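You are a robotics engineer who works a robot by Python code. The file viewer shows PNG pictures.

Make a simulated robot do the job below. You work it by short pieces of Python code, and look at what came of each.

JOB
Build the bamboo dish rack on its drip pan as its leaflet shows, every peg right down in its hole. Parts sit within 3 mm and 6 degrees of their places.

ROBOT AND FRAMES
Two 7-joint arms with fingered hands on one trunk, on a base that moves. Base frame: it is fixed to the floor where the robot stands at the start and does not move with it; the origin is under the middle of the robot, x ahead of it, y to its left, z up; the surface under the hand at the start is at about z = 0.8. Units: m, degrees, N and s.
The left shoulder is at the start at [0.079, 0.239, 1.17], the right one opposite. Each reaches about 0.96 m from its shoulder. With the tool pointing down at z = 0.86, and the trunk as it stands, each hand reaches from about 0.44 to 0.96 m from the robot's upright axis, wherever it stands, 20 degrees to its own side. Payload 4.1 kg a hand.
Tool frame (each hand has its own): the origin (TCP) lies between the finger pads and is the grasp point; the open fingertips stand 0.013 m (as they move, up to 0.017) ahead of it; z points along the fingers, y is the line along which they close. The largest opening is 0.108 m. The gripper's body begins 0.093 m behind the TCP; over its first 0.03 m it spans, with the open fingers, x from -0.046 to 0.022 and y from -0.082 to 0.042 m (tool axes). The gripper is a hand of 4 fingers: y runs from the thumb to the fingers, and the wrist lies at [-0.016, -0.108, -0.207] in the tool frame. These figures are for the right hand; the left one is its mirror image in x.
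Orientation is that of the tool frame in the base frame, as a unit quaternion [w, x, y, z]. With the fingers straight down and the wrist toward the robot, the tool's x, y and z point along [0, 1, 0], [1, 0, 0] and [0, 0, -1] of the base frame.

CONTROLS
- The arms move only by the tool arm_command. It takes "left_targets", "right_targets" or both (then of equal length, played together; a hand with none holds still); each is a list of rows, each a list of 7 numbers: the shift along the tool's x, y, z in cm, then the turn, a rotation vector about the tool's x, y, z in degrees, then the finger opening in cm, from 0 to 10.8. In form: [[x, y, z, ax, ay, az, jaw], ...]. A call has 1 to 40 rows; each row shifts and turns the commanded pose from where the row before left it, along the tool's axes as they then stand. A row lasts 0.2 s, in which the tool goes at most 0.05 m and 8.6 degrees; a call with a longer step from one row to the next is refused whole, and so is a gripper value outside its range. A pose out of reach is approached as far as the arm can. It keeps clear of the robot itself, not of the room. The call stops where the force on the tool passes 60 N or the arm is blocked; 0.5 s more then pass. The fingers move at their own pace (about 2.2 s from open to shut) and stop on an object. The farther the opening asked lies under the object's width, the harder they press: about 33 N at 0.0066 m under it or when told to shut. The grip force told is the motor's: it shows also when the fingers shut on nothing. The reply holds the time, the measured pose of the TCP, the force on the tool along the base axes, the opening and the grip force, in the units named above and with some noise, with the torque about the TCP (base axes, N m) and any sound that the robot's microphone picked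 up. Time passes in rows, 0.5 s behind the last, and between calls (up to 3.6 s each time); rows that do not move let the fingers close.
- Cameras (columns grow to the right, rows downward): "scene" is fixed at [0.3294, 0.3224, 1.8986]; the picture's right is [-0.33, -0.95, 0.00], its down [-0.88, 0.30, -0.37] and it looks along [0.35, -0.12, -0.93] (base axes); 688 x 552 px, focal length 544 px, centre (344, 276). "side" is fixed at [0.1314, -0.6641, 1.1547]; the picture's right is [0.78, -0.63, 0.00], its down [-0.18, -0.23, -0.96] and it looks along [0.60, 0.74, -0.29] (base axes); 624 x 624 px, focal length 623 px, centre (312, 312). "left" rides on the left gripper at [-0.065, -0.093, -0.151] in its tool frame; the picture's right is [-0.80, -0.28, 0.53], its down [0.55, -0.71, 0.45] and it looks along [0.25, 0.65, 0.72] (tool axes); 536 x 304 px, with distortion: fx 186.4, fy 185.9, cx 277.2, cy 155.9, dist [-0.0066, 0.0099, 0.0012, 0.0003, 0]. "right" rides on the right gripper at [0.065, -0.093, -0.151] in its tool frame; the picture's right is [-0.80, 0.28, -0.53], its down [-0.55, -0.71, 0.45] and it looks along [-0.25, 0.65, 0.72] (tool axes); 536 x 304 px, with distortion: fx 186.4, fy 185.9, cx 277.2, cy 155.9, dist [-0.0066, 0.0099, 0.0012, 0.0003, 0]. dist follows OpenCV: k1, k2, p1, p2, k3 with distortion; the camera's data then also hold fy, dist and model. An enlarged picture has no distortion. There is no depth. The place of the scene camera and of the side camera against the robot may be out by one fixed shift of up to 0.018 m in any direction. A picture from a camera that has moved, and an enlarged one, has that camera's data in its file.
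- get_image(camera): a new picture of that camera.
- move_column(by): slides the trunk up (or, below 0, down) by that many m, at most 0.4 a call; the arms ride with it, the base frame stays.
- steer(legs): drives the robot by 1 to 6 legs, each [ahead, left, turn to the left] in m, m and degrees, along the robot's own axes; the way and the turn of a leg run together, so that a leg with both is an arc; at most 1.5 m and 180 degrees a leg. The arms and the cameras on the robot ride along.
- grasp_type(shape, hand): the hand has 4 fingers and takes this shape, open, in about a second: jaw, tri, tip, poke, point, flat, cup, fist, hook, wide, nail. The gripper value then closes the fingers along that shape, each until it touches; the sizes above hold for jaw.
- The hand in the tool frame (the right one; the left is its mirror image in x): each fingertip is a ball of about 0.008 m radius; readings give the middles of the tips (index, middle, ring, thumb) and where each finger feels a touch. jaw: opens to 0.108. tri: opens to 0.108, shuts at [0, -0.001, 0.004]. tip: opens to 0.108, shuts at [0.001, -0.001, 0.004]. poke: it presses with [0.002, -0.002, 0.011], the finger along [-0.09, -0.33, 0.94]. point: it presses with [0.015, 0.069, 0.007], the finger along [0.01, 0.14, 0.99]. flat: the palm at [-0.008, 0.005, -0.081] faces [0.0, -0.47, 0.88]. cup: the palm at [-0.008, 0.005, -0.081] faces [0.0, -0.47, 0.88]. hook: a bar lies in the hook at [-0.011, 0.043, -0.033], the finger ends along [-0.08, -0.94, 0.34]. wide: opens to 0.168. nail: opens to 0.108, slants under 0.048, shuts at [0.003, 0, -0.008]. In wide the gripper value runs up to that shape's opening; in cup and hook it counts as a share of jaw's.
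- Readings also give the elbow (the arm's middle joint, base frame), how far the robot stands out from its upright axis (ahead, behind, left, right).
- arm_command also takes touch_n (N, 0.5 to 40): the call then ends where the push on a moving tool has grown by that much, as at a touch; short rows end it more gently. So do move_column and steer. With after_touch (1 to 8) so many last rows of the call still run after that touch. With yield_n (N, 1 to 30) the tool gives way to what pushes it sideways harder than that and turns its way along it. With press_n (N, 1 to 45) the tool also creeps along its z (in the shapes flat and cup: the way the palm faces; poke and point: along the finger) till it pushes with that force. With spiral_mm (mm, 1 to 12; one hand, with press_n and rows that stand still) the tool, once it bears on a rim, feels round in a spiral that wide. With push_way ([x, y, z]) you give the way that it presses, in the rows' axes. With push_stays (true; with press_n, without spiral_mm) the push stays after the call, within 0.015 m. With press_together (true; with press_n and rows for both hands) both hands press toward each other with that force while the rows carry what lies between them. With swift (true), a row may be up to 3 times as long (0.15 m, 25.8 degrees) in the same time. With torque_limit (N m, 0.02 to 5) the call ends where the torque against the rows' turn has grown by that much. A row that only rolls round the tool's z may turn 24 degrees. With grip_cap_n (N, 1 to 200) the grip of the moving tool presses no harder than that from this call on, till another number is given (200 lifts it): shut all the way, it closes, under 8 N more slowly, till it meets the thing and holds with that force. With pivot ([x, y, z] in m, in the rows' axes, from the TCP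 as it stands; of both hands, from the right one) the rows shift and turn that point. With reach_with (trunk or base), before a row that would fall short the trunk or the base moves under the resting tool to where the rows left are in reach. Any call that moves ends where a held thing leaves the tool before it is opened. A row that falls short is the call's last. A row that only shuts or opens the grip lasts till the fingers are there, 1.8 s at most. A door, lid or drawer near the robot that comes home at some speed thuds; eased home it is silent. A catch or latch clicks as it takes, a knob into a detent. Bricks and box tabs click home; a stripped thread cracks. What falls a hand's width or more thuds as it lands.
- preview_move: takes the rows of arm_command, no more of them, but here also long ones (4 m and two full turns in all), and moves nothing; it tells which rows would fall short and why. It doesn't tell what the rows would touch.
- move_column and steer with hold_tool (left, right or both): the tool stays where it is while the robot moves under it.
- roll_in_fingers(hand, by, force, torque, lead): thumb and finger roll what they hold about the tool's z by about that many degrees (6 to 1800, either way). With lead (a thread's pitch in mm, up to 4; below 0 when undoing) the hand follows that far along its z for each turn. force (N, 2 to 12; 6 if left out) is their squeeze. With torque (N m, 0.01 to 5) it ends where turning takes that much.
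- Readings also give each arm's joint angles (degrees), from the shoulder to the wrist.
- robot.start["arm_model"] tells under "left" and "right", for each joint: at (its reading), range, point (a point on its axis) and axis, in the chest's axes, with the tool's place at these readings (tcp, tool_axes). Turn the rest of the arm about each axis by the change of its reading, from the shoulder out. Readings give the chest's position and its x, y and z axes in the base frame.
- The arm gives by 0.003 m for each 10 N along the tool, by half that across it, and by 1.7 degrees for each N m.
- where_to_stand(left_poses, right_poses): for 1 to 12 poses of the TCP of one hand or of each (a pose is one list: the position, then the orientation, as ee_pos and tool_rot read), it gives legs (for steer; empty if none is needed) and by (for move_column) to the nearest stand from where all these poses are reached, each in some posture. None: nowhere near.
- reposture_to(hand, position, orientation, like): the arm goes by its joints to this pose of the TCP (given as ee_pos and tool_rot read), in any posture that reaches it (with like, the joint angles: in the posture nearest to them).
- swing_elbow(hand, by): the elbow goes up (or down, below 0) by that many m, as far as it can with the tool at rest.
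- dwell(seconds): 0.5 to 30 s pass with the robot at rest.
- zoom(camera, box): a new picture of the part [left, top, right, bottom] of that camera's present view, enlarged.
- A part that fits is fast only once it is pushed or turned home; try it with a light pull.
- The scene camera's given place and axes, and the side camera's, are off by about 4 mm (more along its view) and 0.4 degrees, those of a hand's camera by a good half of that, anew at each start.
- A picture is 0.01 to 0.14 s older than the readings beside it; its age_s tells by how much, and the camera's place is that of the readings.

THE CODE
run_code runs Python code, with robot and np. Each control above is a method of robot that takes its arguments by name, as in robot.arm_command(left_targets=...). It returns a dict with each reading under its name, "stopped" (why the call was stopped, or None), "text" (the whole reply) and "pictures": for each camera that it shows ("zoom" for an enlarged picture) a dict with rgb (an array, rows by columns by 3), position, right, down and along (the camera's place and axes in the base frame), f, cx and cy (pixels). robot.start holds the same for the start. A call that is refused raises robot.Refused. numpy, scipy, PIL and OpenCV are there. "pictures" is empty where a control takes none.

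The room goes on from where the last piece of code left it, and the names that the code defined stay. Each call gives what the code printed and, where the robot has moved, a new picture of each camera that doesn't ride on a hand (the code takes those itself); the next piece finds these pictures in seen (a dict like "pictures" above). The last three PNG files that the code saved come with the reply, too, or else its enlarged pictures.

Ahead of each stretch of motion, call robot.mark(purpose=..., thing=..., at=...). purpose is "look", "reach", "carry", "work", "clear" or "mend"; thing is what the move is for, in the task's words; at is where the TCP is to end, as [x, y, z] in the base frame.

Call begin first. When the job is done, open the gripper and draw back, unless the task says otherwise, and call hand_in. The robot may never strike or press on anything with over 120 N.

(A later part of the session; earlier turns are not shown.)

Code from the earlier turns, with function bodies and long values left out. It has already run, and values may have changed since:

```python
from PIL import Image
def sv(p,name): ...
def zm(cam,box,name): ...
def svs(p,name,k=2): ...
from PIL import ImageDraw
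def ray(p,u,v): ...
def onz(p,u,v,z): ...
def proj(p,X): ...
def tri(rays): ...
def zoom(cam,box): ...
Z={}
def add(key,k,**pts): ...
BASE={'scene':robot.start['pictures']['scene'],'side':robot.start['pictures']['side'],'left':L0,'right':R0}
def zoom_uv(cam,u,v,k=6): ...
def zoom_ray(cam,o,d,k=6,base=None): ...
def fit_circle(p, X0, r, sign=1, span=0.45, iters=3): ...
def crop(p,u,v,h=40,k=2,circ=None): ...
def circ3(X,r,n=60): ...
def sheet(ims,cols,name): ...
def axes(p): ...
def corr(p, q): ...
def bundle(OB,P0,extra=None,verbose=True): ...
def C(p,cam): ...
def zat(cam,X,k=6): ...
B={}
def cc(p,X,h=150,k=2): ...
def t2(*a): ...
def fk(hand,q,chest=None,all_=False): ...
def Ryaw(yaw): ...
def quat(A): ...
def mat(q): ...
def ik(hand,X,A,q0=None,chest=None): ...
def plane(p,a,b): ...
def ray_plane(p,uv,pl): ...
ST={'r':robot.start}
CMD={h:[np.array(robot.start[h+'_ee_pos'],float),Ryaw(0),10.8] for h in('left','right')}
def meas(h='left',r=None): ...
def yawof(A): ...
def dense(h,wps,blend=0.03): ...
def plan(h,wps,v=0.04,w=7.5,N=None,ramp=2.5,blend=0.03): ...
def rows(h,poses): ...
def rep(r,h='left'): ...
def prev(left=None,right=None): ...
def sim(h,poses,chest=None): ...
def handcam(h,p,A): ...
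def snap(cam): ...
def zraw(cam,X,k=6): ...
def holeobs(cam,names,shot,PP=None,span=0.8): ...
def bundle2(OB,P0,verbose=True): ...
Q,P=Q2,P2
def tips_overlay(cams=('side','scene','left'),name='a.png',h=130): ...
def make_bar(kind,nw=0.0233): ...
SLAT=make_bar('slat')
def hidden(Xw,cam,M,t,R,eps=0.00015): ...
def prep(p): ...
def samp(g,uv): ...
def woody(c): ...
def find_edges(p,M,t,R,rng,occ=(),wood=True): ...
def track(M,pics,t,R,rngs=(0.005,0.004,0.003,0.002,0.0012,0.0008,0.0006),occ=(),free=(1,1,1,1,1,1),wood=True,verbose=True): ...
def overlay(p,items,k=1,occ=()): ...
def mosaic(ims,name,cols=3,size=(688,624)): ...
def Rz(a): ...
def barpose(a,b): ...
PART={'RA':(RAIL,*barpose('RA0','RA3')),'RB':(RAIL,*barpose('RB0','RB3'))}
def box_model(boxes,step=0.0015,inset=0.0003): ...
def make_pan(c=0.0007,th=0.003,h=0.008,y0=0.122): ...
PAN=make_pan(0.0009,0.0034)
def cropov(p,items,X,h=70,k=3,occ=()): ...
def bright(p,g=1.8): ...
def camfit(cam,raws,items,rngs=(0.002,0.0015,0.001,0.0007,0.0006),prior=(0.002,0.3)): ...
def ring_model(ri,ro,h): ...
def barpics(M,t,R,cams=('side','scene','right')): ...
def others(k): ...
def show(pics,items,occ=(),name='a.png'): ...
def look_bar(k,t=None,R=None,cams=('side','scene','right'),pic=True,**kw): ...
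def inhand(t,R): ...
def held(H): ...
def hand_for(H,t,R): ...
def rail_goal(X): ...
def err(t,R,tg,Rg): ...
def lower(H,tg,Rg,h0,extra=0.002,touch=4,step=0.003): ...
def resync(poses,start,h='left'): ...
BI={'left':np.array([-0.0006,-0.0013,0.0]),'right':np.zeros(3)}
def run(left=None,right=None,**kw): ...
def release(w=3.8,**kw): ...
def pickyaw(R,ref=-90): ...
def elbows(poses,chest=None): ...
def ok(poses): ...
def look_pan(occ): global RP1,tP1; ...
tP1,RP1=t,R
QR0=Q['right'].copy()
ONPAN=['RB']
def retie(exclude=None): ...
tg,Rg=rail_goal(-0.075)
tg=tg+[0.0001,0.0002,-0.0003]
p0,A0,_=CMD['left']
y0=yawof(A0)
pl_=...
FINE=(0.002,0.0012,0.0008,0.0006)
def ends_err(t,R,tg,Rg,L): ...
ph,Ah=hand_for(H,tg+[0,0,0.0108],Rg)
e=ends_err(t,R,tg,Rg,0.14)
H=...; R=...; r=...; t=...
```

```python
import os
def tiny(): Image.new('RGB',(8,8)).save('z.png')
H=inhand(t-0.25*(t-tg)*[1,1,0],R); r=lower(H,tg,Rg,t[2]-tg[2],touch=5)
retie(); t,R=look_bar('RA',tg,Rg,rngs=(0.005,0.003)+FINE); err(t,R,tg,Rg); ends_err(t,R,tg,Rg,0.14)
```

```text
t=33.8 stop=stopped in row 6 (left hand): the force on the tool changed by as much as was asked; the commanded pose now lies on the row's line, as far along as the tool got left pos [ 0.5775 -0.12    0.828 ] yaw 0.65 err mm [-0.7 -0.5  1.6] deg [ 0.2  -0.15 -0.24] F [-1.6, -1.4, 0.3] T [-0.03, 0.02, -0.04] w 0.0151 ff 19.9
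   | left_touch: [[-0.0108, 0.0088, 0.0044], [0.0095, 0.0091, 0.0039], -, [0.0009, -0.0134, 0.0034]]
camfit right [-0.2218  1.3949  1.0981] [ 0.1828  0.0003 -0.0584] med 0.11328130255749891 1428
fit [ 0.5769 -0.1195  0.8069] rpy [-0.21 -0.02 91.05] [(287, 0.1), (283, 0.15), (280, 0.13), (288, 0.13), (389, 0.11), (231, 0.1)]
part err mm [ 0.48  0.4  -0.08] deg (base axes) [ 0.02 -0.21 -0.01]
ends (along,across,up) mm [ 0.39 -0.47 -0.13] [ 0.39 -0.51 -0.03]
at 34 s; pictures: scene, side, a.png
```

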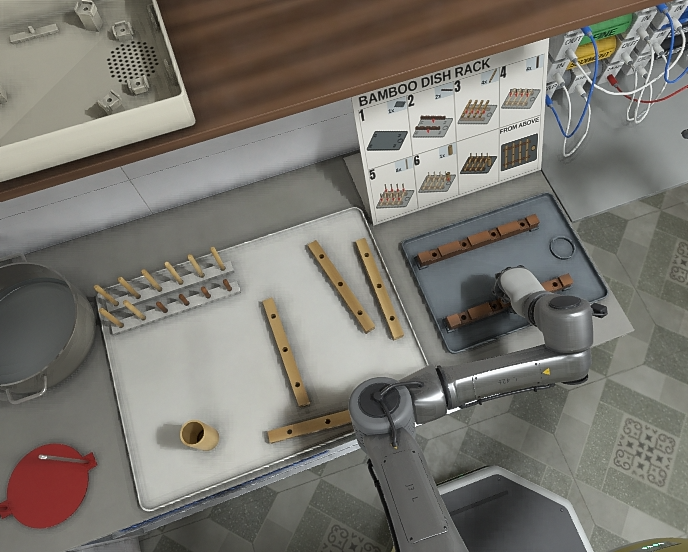

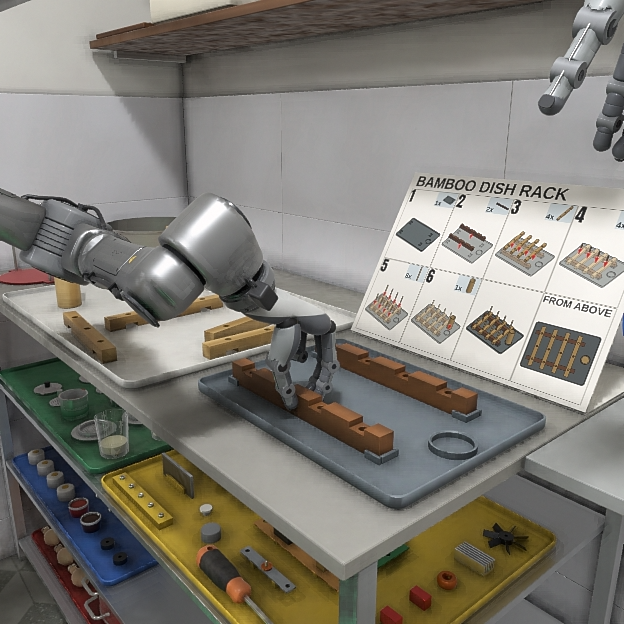

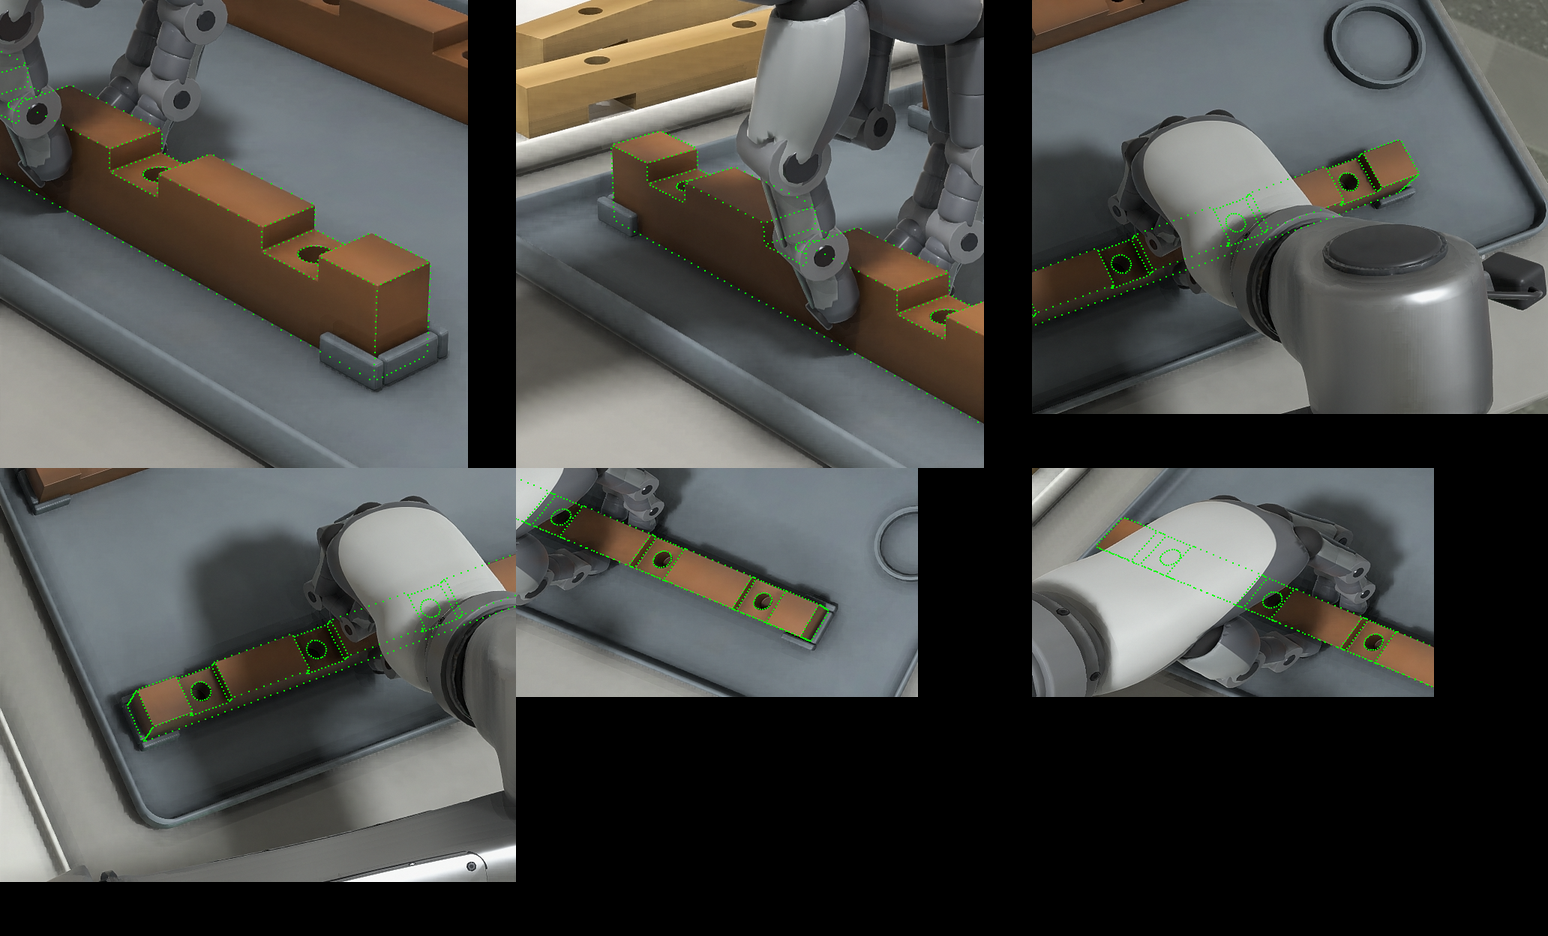

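```python
ONPAN=['RB','RA']
def grasp_pose(k,z,ref):
    M,t,R=PART[k]; y=pickyaw(R,ref); A=Ryaw(y)
    return np.array([t[0],t[1],z])+A@np.array([0,0.0025,0]),y
def go_pick(k,z,ref,thing,prev_thing,w=3.5,up=0.06):
    g,y=grasp_pose(k,z,ref); p0,A0,_=CMD['left']
    CMD['left'][2]=w; pl_=plan('left',[(p0+[0,0,up],A0,w,0.04),(g+[0,0,0.075],y,w,0.05),(g,y,w)]); CMD['left'][2]=0
    elbows(pl_); assert ok(pl_)
    robot.mark(purpose='clear',thing=prev_thing,at=[float(x) for x in p0+[0,0,up]]); release(w)
    robot.mark(purpose='reach',thing=thing,at=[float(x) for x in g])
    r=run(pl_); print(r['left_elbow']); return r
r=go_pick('S4',0.8235,0,'first slat','second rail')
retie()
for k in ONPAN: look_bar(k,rngs=FINE,pic=False)
tips_overlay()
```

```text
lowest elbow [0.1143 0.3469 0.8022] last [0.1143 0.3469 0.8022] q [   2.   16.   -1.  138.   15. -101.   10.] maxerr 8.1
17 every row is in reach
t=35.3 stop=None left pos [ 0.5778 -0.1201  0.8276] yaw 0.65 err mm [-0.4 -0.6  0.3] deg [ 0.2  -0.15 -0.24] F [0.4, 0.5, 0.4] T [0.01, -0.02, 0.02] w 0.0352 ff 0.0
   | left_mean force: [-0.25, -0.61, 0.29]
   | right_mean force: [-0.03, -0.13, 0.03]
t=39.3 stop=None left pos [0.4711 0.313  0.8257] yaw -4.78 err mm [-1.  -0.9  2.2] deg [ 0.25  0.07 -0.09] F [-0.9, 0.2, 0.0] T [-0.01, -0.02, 0.02] w 0.0358 ff 0.0
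[0.1091, 0.3614, 0.8074]
camfit right [-0.104   0.7681  1.2798] [ 0.1016 -0.0287 -0.0371] med 0.09185936285880926 2417
fit [ 0.7269 -0.1165  0.8069] rpy [-0.56 -0.04 91.04] [(344, 0.11), (349, 0.13), (449, 0.09), (432, 0.09), (449, 0.08), (445, 0.1)]
fit [ 0.5768 -0.1194  0.8068] rpy [-0.18 -0.02 91.07] [(341, 0.09), (352, 0.1), (419, 0.11), (405, 0.12), (442, 0.09), (434, 0.08)]
at 39 s; pictures: scene, side, a.png
```

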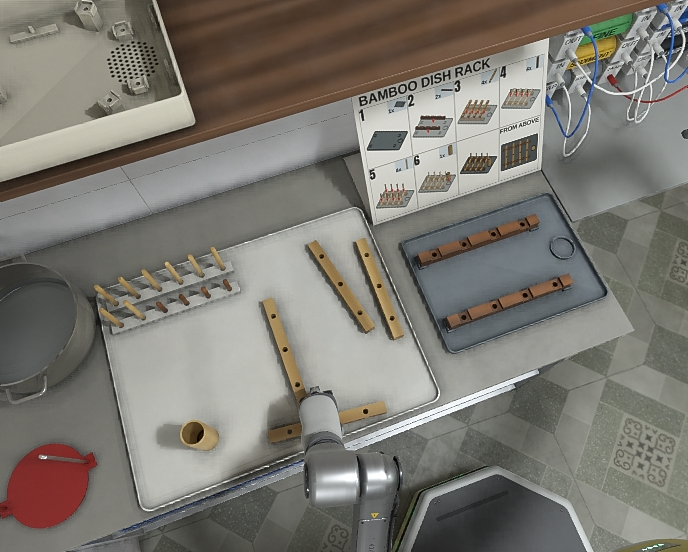

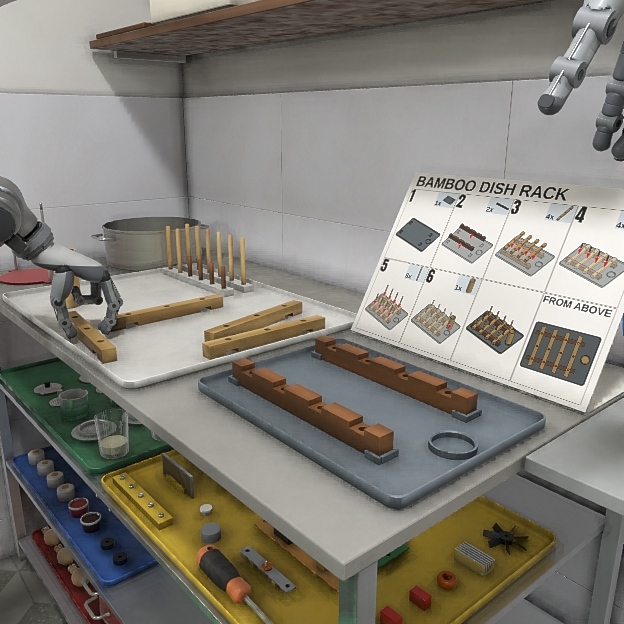

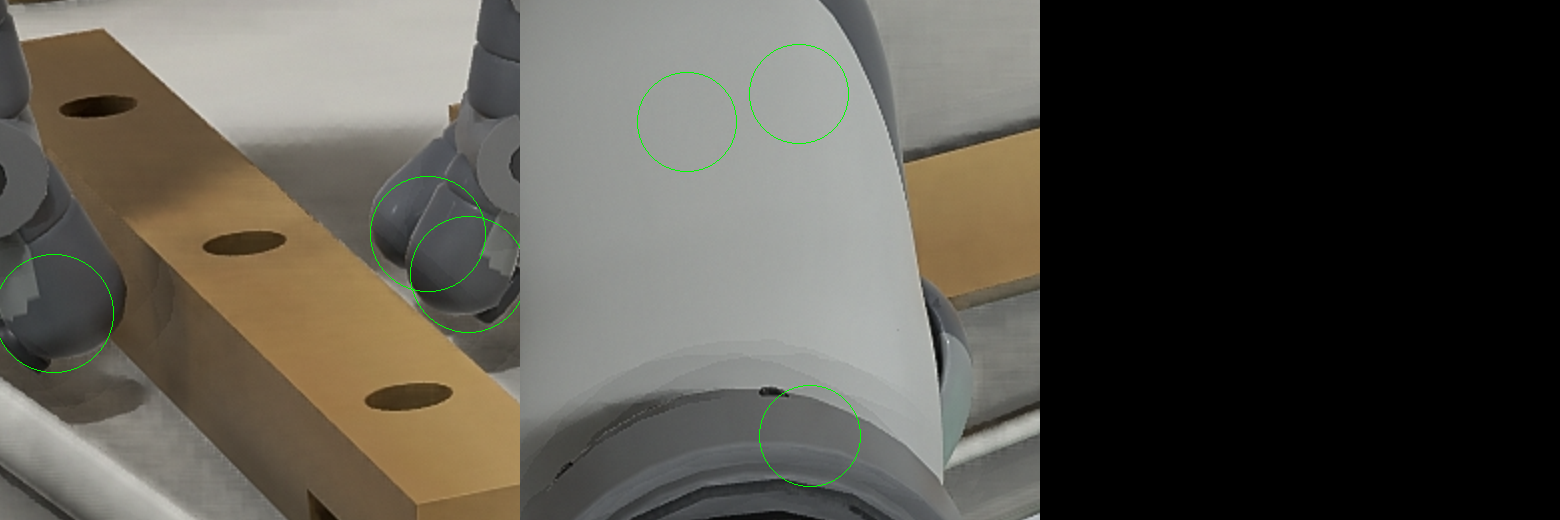

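```python
def rebias():
    CMD['left'][0]=CMD['left'][0]+BI['left']; BI['left']=np.zeros(3)
rebias()
p,A,_=CMD['left']; r=run([(np.array([p[0],p[1],0.8232]),A,0.0)]+[(np.array([p[0],p[1],0.8232]),A,0.0)],grip_cap_n=18); print(r['left_fingertips'])
t,R=look_bar('S4',cams=('side','scene','left'))
def slat_goal(i):   # i=0 rightmost
    Y=[-0.105,-0.035,0.035,0.105][i]
    a=PART['RA'][1]+PART['RA'][2]@np.array([Y,0,0.022]); b=PART['RB'][1]+PART['RB'][2]@np.array([Y,0,0.022]); d=b-a
    return (a+b)/2-[0,0,0.008],Rz(np.degrees(np.arctan2(d[1],d[0])))
def flipto(t,R):   # choose the slat's symmetric pose with part x along tool x
    return (t,R) if R[:,0]@CMD['left'][1][:,0]>0 else (t,R@Rz(180))
t,R=flipto(t,R); PART['S4']=(SLAT,t,R)
H=inhand(t,R); print(H[0])
def elbows(poses,chest=None,trace=False):
    q=np.array(ST['r']['left_joint angles'],float); out=[]; mx=0
    for p,A,_ in poses:
        q,e=ik('left',p,A,q,chest); mx=max(mx,e); out.append(fk('left',q,chest,True)[2][3])
    out=np.array(out); clr=np.hypot(np.maximum(0.415-out[:,0],0),np.maximum(out[:,2]-0.82,0))
    print('elbow least clear of counter %.3f'%clr.min(),out[clr.argmin()],'last',out[-1],'q',np.round(q),'maxerr',round(mx,1))
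    if trace: print(out)
    return clr.min()
for i in (0,3):
    tg,Rg=slat_goal(i); ph,Ah=hand_for(H,tg+[0,0,0.021],Rg); print(tg,ph,yawof(Ah))
    p0,A0,_=CMD['left']
    pl_=plan('left',[(p0+[0,0,0.075],A0,0,0.04),(ph+[0,0.0,0.04],Ah,0,0.035),(ph,Ah,0)],v=0.04,w=6.5)
    elbows(pl_); ok(pl_)
```

```text
t=40.2 stop=None left pos [0.4705 0.3137 0.8233] yaw -4.78 err mm [-0.9  0.4  0.1] deg [ 0.16 -0.01 -0.09] F [-0.2, -0.7, 0.6] T [-0.01, -0.04, 0.03] w 0.0196 ff 0.1
   | left_touch: [[-0.0095, 0.0094, 0.0048], -, -, [0.0011, -0.0133, 0.0029]]
[[-0.0086, 0.0146, 0.0051], [0.0103, 0.0177, 0.0039], [0.0264, -0.008, -0.0603], [0.0016, -0.0209, 0.0033]]
fit [0.4702 0.3137 0.8062] rpy [  0.33  -0.05 -94.81] [(259, 0.08), (260, 0.08), (116, 0.07), (124, 0.05), (183, 0.17)]
[ 0.0003 -0.0012  0.017 ]
[ 0.6536 -0.223   0.8208] [ 0.6534 -0.2243  0.8588] -88.77703737041631
elbow least clear of counter 0.101 [0.3493 0.2249 0.8962] last [0.4052 0.0974 1.0117] q [ 64.  -9. -31.  57.  54. -78. -35.] maxerr 6.2
20 every row is in reach
[ 0.6498 -0.013   0.8209] [ 0.6495 -0.0144  0.8589] -88.77707482486298
elbow least clear of counter 0.104 [0.3511 0.2858 0.9018] last [0.3846 0.2432 0.9341] q [ 48.   9. -22.  87.  58. -95. -38.] maxerr 4.7
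19 every row is in reach
at 40 s; pictures: scene, side, a.png
```

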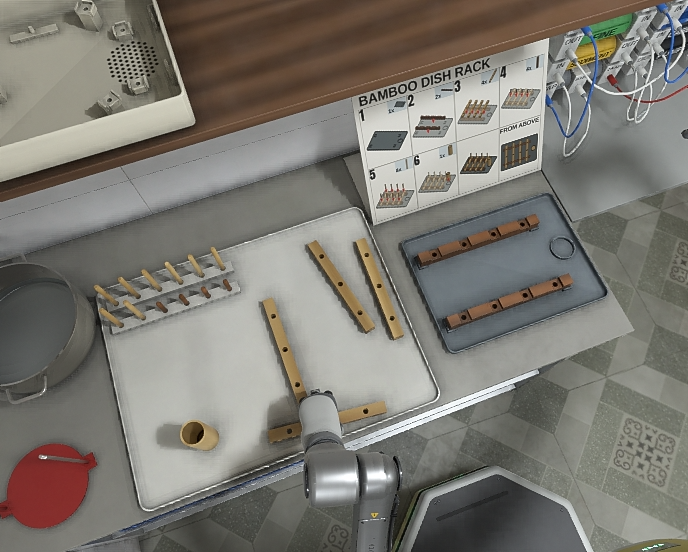

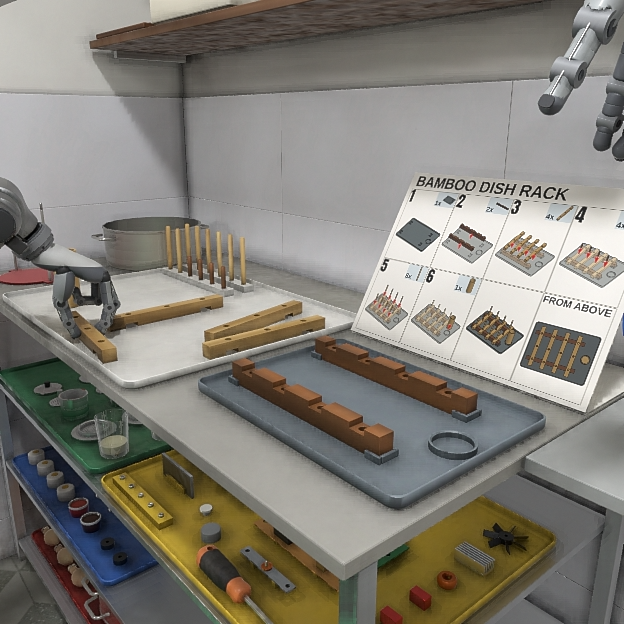

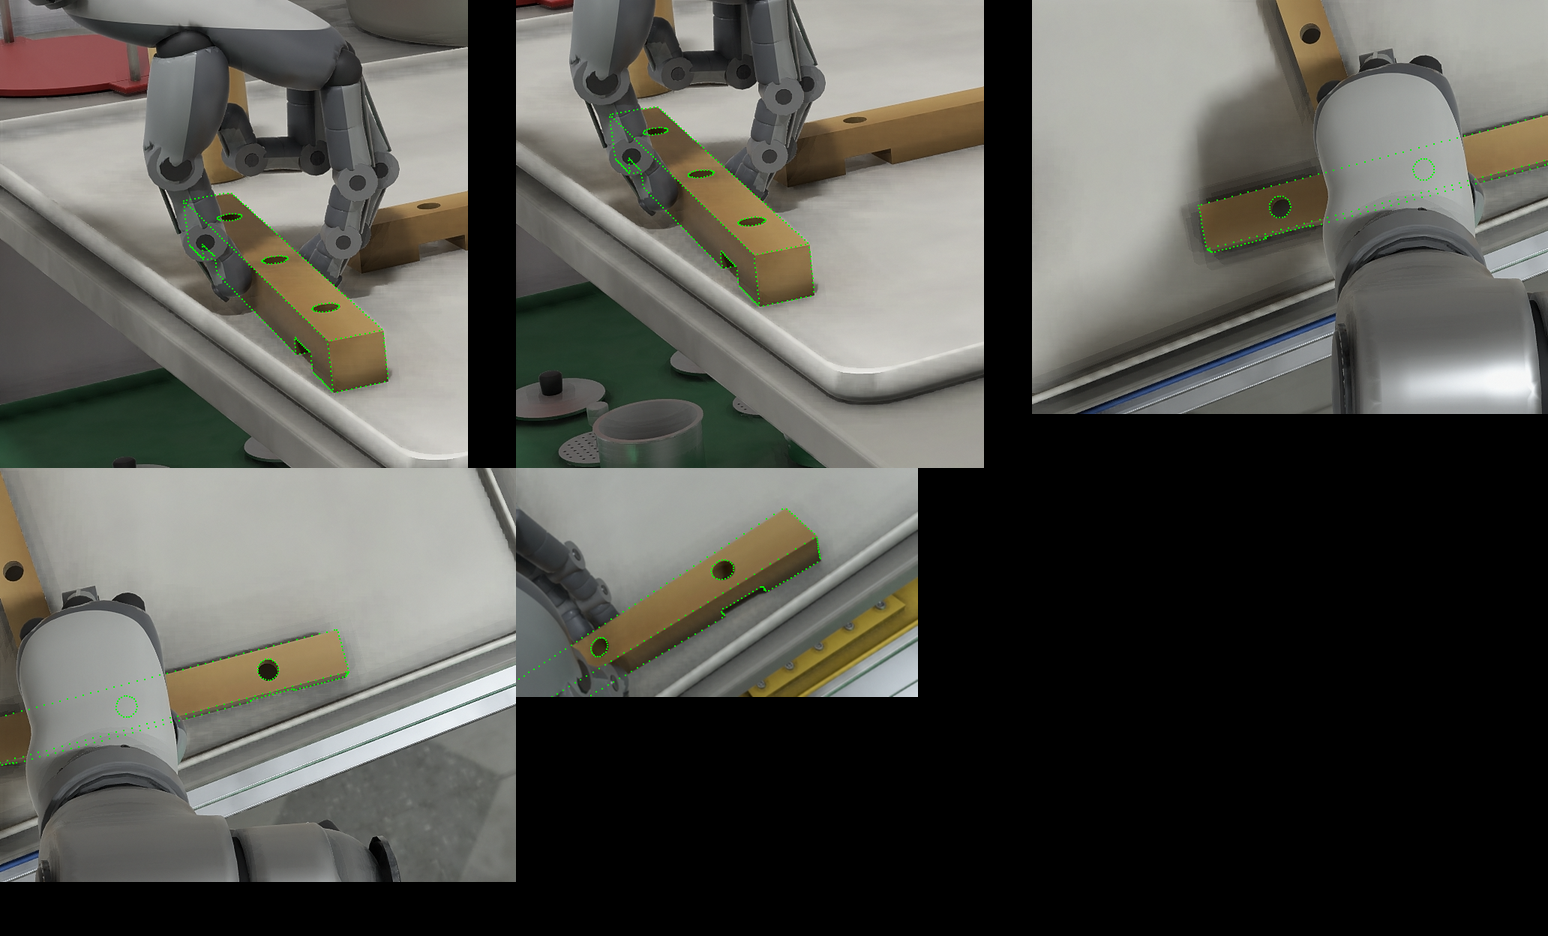

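```python
p,A,_=CMD['left']; r=run([(p,A,0.0)],grip_cap_n=18); print(r['left_fingertips'])
assert r['left_finger_force']>12
t,R=look_bar('S4',cams=('side','scene','left'),pic=False,rngs=(0.003,)+FINE)
H=inhand(t,R); print(H[0])
def carry_slat(k,i,H,thing,up=0.085):
    tg,Rg=slat_goal(i); ph,Ah=hand_for(H,tg+[0,0,0.022],Rg); p0,A0,_=CMD['left']
    pl_=plan('left',[(p0+[0,0,up],A0,0,0.045),(ph+[0,0.0,0.04],Ah,0,0.035),(ph,Ah,0)],v=0.04,w=6.5)
    assert elbows(pl_)>0.09; assert ok(pl_)
    robot.mark(purpose='carry',thing=thing,at=[float(x) for x in ph-[0,0,0.022]])
    r=run(pl_); print(r['left_elbow'],r['left_fingertips']); retie()
    t,R=look_bar(k,*held(H)); err(t,R,tg,Rg); ends_err(t,R,tg,Rg,0.075); return t,R,tg,Rg
t,R,tg,Rg=carry_slat('S4',0,H,'first slat')
```

```text
t=40.9 stop=None left pos [0.4705 0.3137 0.823 ] yaw -4.78 err mm [-0.9  0.4 -0.2] deg [ 0.25  0.07 -0.09] F [-0.6, -0.9, 0.4] T [0.0, 0.02, 0.01] w 0.0189 ff 17.7
   | left_mean force: [0.07, -0.08, 0.41]
   | left_touch: [[-0.0087, 0.0083, 0.0042], [0.009, 0.0086, 0.0043], -, [0.0009, -0.013, 0.0032]]
   | right_mean force: [-0.01, -0.14, -0.03]
[[-0.0094, 0.0135, 0.0042], [0.0084, 0.0147, 0.004], [0.0272, -0.0074, -0.0629], [0.0017, -0.0188, 0.0034]]
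fit [0.4694 0.3137 0.8064] rpy [ 0.58 -0.05 84.24] [(254, 0.06), (255, 0.06), (125, 0.03), (124, 0.05), (183, 0.44)]
[ 0.0002 -0.0021  0.0168]
elbow least clear of counter 0.101 [0.3525 0.2363 0.899 ] last [0.4067 0.1036 1.0096] q [ 64.  -8. -33.  58.  56. -77. -33.] maxerr 10.5
20 every row is in reach
t=46.1 stop=None left pos [ 0.6518 -0.2247  0.8585] yaw -87.82 err mm [-1.7  0.2 -1.1] deg [0.12 0.07 0.01] F [-0.6, 0.1, 0.3] T [-0.01, 0.0, -0.01] w 0.0158 ff 17.8
   | left_touch: [[-0.0103, 0.0086, 0.0042], [0.0104, 0.0091, 0.0032], -, [0.0013, -0.0135, 0.0035]]
[0.4328, 0.1451, 1.0344] [[-0.0097, 0.013, 0.0036], [0.0084, 0.0147, 0.004], [0.0265, -0.0051, -0.0708], [0.0017, -0.0188, 0.0034]]
camfit right [ 0.4614 -0.0382  1.1271] [ 0.0184 -0.0486 -0.0424] med 0.09279225221875195 1482
fit [ 0.6534 -0.2206  0.8414] rpy [ 0.45 -0.31  1.18] [(207, 0.06), (139, 0.08), (145, 0.06), (14, 0.09), (152, 0.03), (113, 0.04)]
part err mm [-0.27  2.39 20.55] deg (base axes) [ 0.46 -0.3   0.08]
ends (along,across,up) mm [-0.22  2.29 20.14] [-0.23  2.49 20.95]
at 46 s; pictures: scene, side, a.png
```

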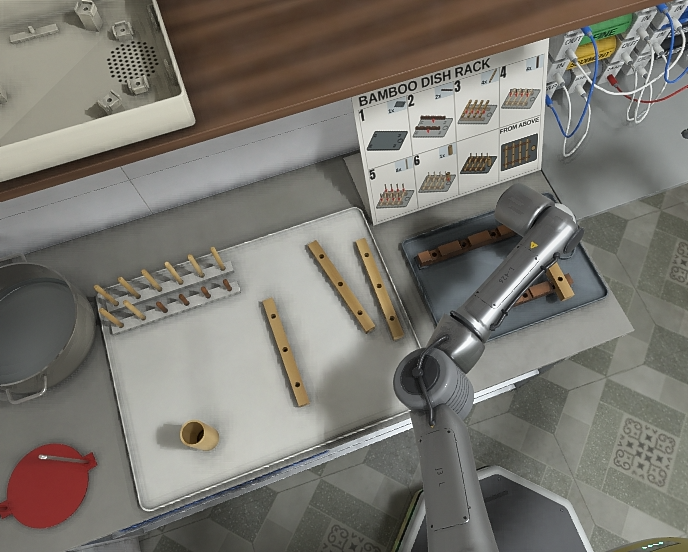

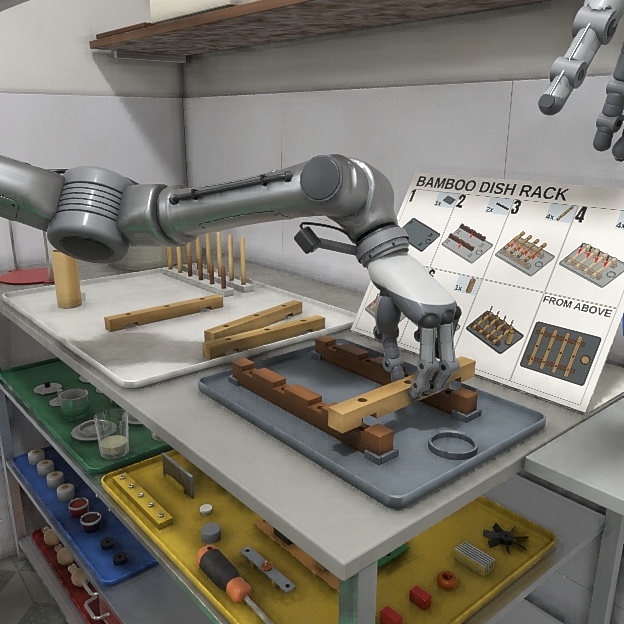

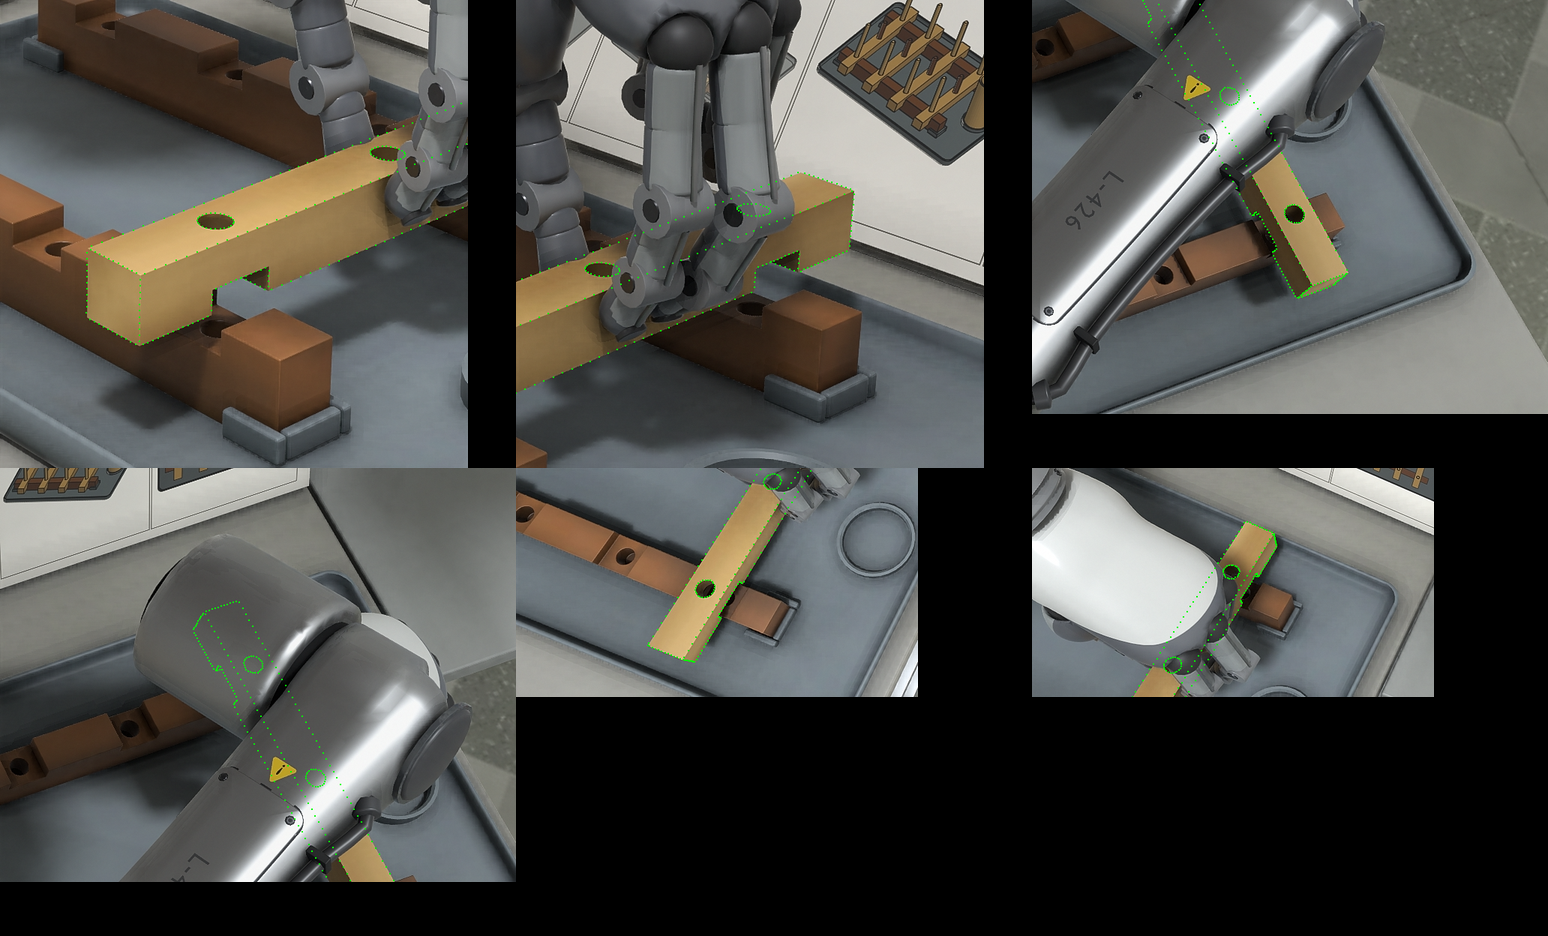

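```python
def seat_slat(k,t,R,tg,Rg):
    H=inhand(t,R); h=t[2]-tg[2]
    r=run([(*hand_for(H,tg+[0,0,z],Rg),0) for z in(min(h-0.002,0.0185),0.0145,0.0105)],touch_n=5)
    retie(); t,R=look_bar(k,*held(H),rngs=(0.003,)+FINE,pic=False); err(t,R,tg,Rg); e=ends_err(t,R,tg,Rg,0.075)
    if not r['stopped'] and np.abs(e[:,:2]).max()<1.6:
        H=inhand(t-0.2*(t-tg)*[1,1,0],R); r=lower(H,tg,Rg,t[2]-tg[2],touch=5)
        retie(); t,R=look_bar(k,tg+[0,0,0.002],Rg,rngs=(0.006,0.004,0.003)+FINE); err(t,R,tg,Rg); e=ends_err(t,R,tg,Rg,0.075)
    return t,R,e
t,R,e=seat_slat('S4',t,R,tg,Rg)
```

```text
t=47.2 stop=None left pos [ 0.6539 -0.2263  0.849 ] yaw -87.70 err mm [ 0.   0.9 -0.6] deg [0.12 0.1  0.2 ] F [0.1, -0.8, -0.7] T [0.01, 0.0, -0.03] w 0.0158 ff 17.9
   | left_touch: [[-0.0101, 0.0076, 0.0047], [0.0102, 0.0092, 0.004], -, [0.0004, -0.0131, 0.0027]]
camfit right [0.6248 0.0079 1.1485] [ 0.0256 -0.0632 -0.04  ] med 0.09004037229674566 1406
fit [ 0.6535 -0.2227  0.8316] rpy [-0.09  0.26  0.6 ] [(199, 0.06), (130, 0.07), (142, 0.06), (16, 0.04), (153, 0.04), (109, 0.04)]
part err mm [-0.13  0.28 10.79] deg (base axes) [-0.1   0.25 -0.5 ]
ends (along,across,up) mm [-0.12  0.94 11.12] [-0.13 -0.37 10.45]
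t=48.7 stop=None left pos [ 0.6534 -0.2273  0.8389] yaw -87.59 err mm [-0.5  0.1  2.1] deg [ 0.14  0.13 -0.19] F [0.0, -0.8, 2.5] T [0.02, -0.06, -0.01] w 0.0164 ff 17.9
   | left_touch: [[-0.0098, 0.0082, 0.0039], [0.0095, 0.0087, 0.004], -, [0.0005, -0.0128, 0.0028]]
camfit right [ 0.88   -5.6453  1.1833] [-0.5502 -0.1175 -0.1122] med 0.12319590786570232 1296
fit [ 0.654  -0.2236  0.821 ] rpy [0.09 0.01 1.4 ] [(181, 0.05), (101, 0.04), (126, 0.03), (16, 0.04), (139, 0.5), (94, 0.06)]
part err mm [ 0.4  -0.64  0.18] deg (base axes) [0.09 0.01 0.31]
ends (along,across,up) mm [ 0.39 -1.05  0.2 ] [ 0.39 -0.25  0.17]
at 49 s; pictures: scene, side, a.png
```

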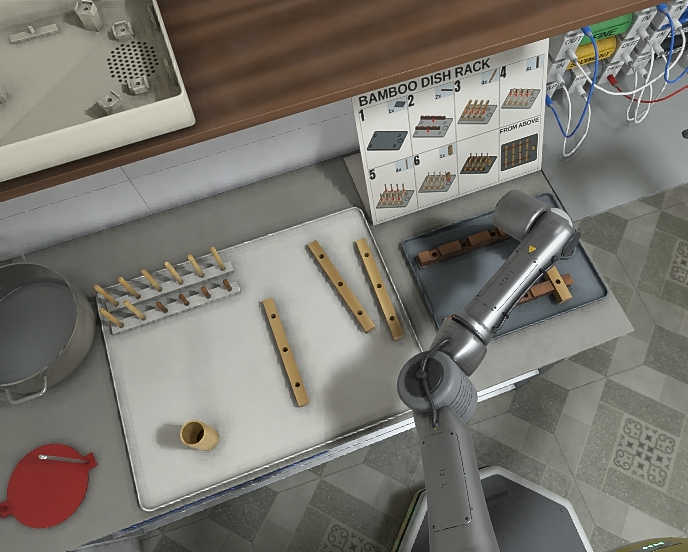

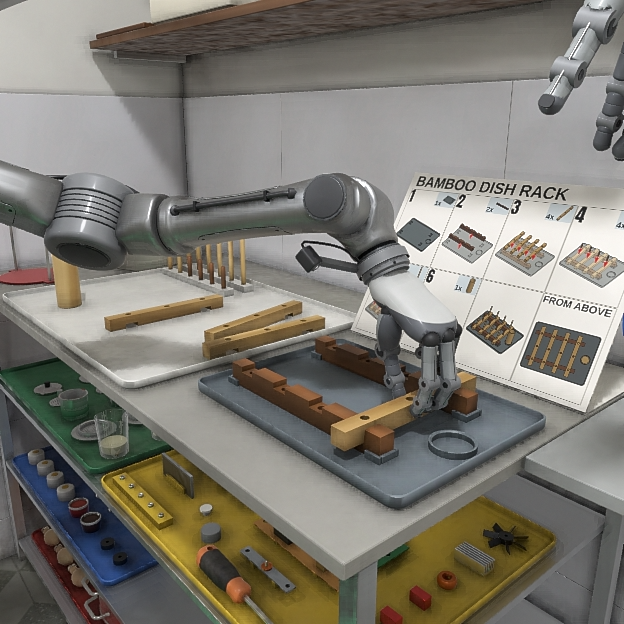

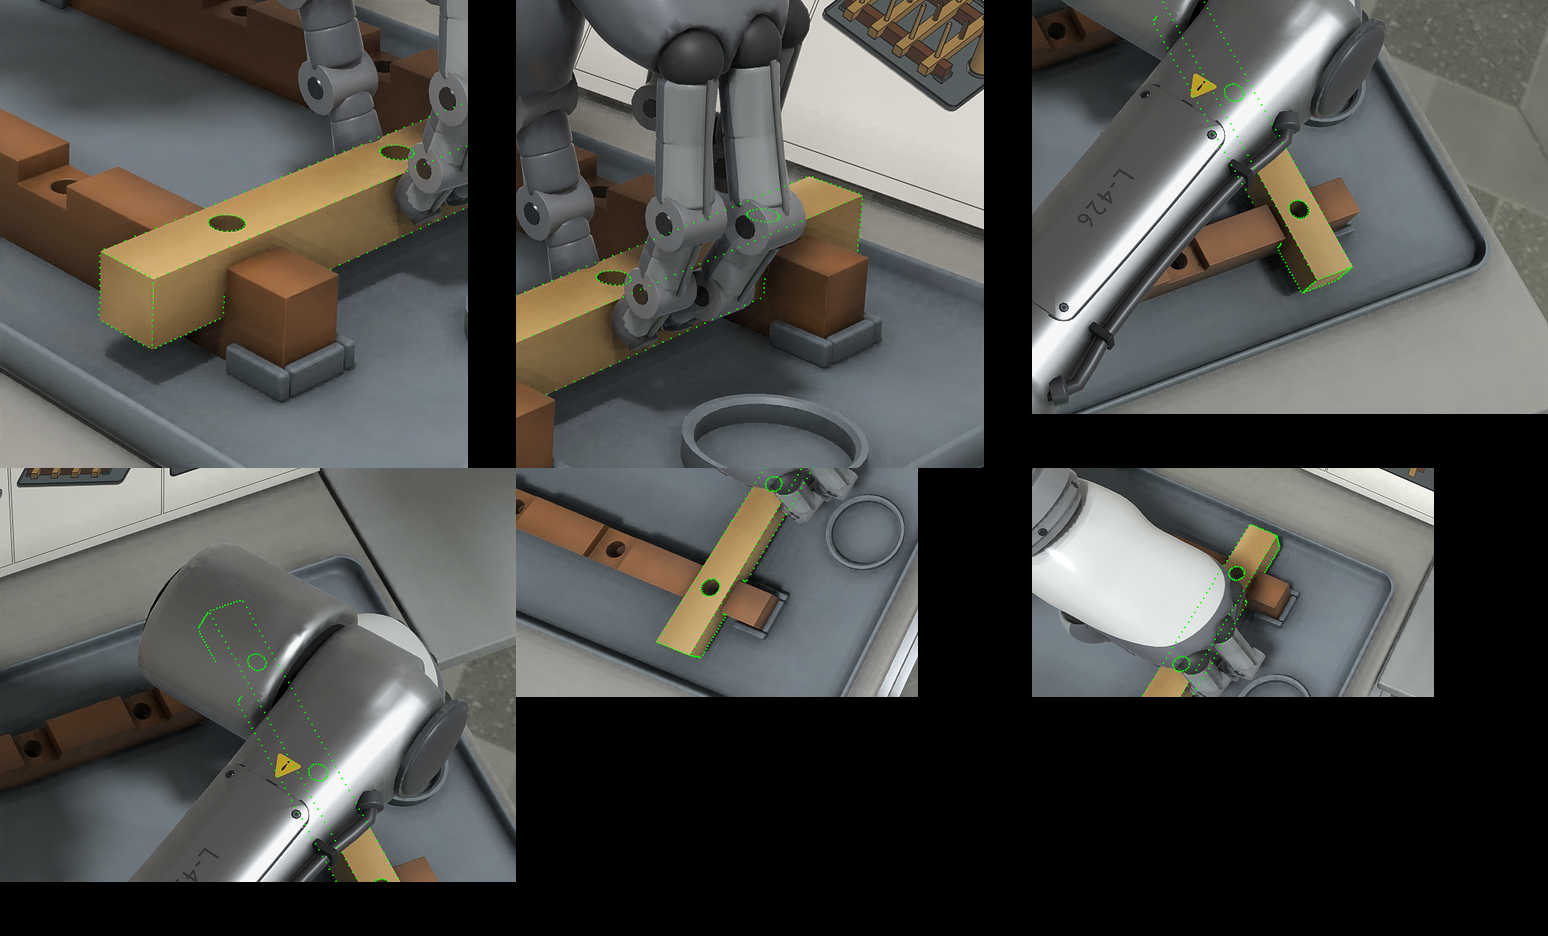

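```python
ONPAN.append('S4')
# rim next to S1: pictures from the start (scene, side) with the present calibration
def recal(p,cam):
    # p was corrected with Q1; redo with Q
    b=BASE[cam]; q=dict(p); q.pop('g',None)
    for k in('position','right','down','along'): q[k]=b[k]
    return C(q,cam)
ps=recal(B['sFL'],'scene'); pd=recal(B['FL'],'side')
def line_ov(p,ys,z,k=2):
    im=Image.fromarray(p['rgb']).resize((p['rgb'].shape[1]*k,p['rgb'].shape[0]*k),Image.BICUBIC); d=ImageDraw.Draw(im)
    for y,c in zip(ys,[(255,0,0),(0,255,0),(0,0,255)]):
        for u,v in proj(p,np.array([[x,y,z] for x in np.arange(0.66,0.76,0.004)]))*k: d.ellipse([u-1,v-1,u+1,v+1],fill=c)
    u,v=proj(p,np.array([0.70,0.10,0.815]))[0]*k
    return im.crop((int(u)-250,int(v)-200,int(u)+250,int(v)+200))
pl2=C(Z['L1'],'left')
sheet([line_ov(ps,[0.090,0.095,0.100],0.816),line_ov(pd,[0.090,0.095,0.100],0.816),line_ov(pl2,[0.090,0.095,0.100],0.816,4)],3,'a.png')
```

```text
at 49 s; pictures: a.png
```

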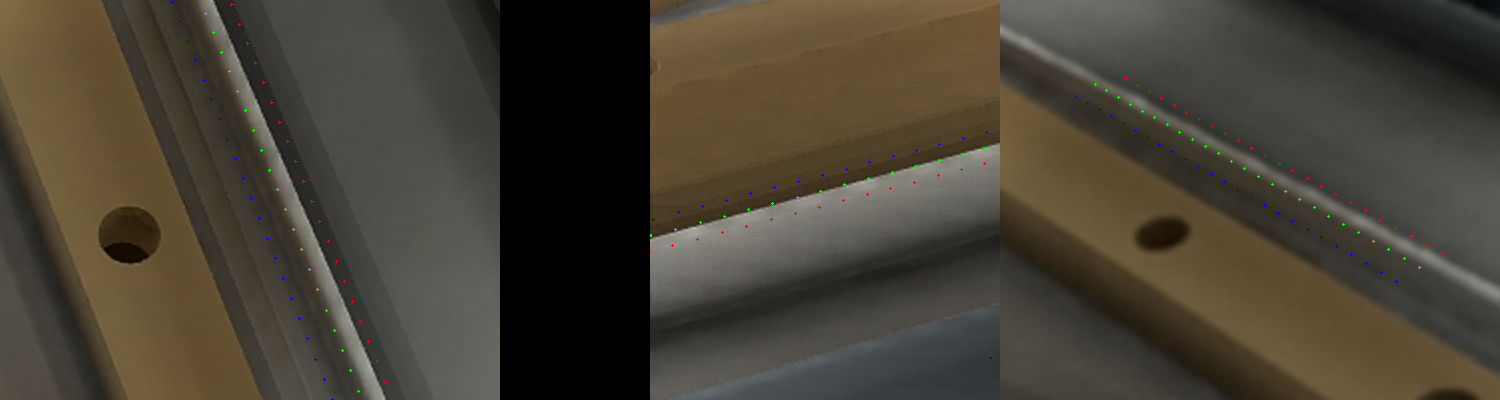

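```python
rebias_amount=BI['left'].copy(); print(BI['left'])
def go_pick(k,z,ref,thing,prev_thing,w=3.5,up=0.05,off=0.0025,over=0.06):
    M,t,R=PART[k]; y=pickyaw(R,ref); g=np.array([t[0],t[1],z])+Ryaw(y)@np.array([0,off,0])-BI['left']*[1,1,0]
    p0,A0,_=CMD['left']; p0=p0.copy()
    CMD['left'][2]=3.5; pl_=plan('left',[(p0+[0,0,up],A0,3.5,0.03),(g+[0,0,over],y,w,0.035),(g,y,w)]); CMD['left'][2]=0
    assert elbows(pl_)>0.085; assert ok(pl_)
    robot.mark(purpose='clear',thing=prev_thing,at=[float(x) for x in p0+[0,0,up]]); release(3.5)
    robot.mark(purpose='reach',thing=thing,at=[float(x) for x in g])
    r=run(pl_); print(r['left_elbow'],r['left_fingertips']); return r
BI['left']=np.array([-0.0005,0.0003,0])
r=go_pick('S1',0.826,-90,'second slat','first slat',w=3.0,off=-0.0005,over=0.07)
for k in ONPAN: look_bar(k,cams=('side','scene'),rngs=FINE,pic=False)
tips_overlay()
```

```text
[-0.0006  0.0003  0.0008]
elbow least clear of counter 0.183 [0.4005 0.3744 1.0024] last [0.4005 0.3744 1.0024] q [ 53.  32. -37.  77.  84. -80. -51.] maxerr 0.0
14 every row is in reach
t=50.1 stop=None left pos [ 0.6535 -0.2262  0.8368] yaw -87.48 err mm [-0.4  1.2  0. ] deg [ 0.14  0.13 -0.07] F [0.0, -0.2, -1.6] T [-0.01, 0.01, 0.01] w 0.0364 ff 0.1
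   | left_mean force: [-0.19, -0.37, 0.93]
   | right_mean force: [-0.37, 0.15, -0.16]
t=53.5 stop=None left pos [0.6965 0.1242 0.8264] yaw -89.89 err mm [-0.5 -1.1  0.4] deg [ 0.11  0.23 -0.11] F [-0.2, -0.2, -0.4] T [-0.02, 0.03, 0.01] w 0.0307 ff 0.1
[0.3962, 0.3806, 1.0045] [[-0.0085, 0.0218, 0.0037], [0.0096, 0.0227, 0.0042], [0.027, -0.0082, -0.0595], [0.0015, -0.024, 0.0035]]
fit [ 0.7269 -0.1165  0.8069] rpy [-0.47 -0.04 91.11] [(259, 0.09), (348, 0.12), (366, 0.09), (432, 0.09)]
fit [ 0.5768 -0.1201  0.8069] rpy [-0.24 -0.04 91.1 ] [(264, 0.1), (350, 0.12), (339, 0.09), (400, 0.11)]
fit [ 0.654 -0.223  0.821] rpy [0.07 0.01 1.51] [(200, 0.03), (177, 0.03), (229, 0.02), (204, 0.02)]
at 53 s; pictures: scene, side, a.png
```

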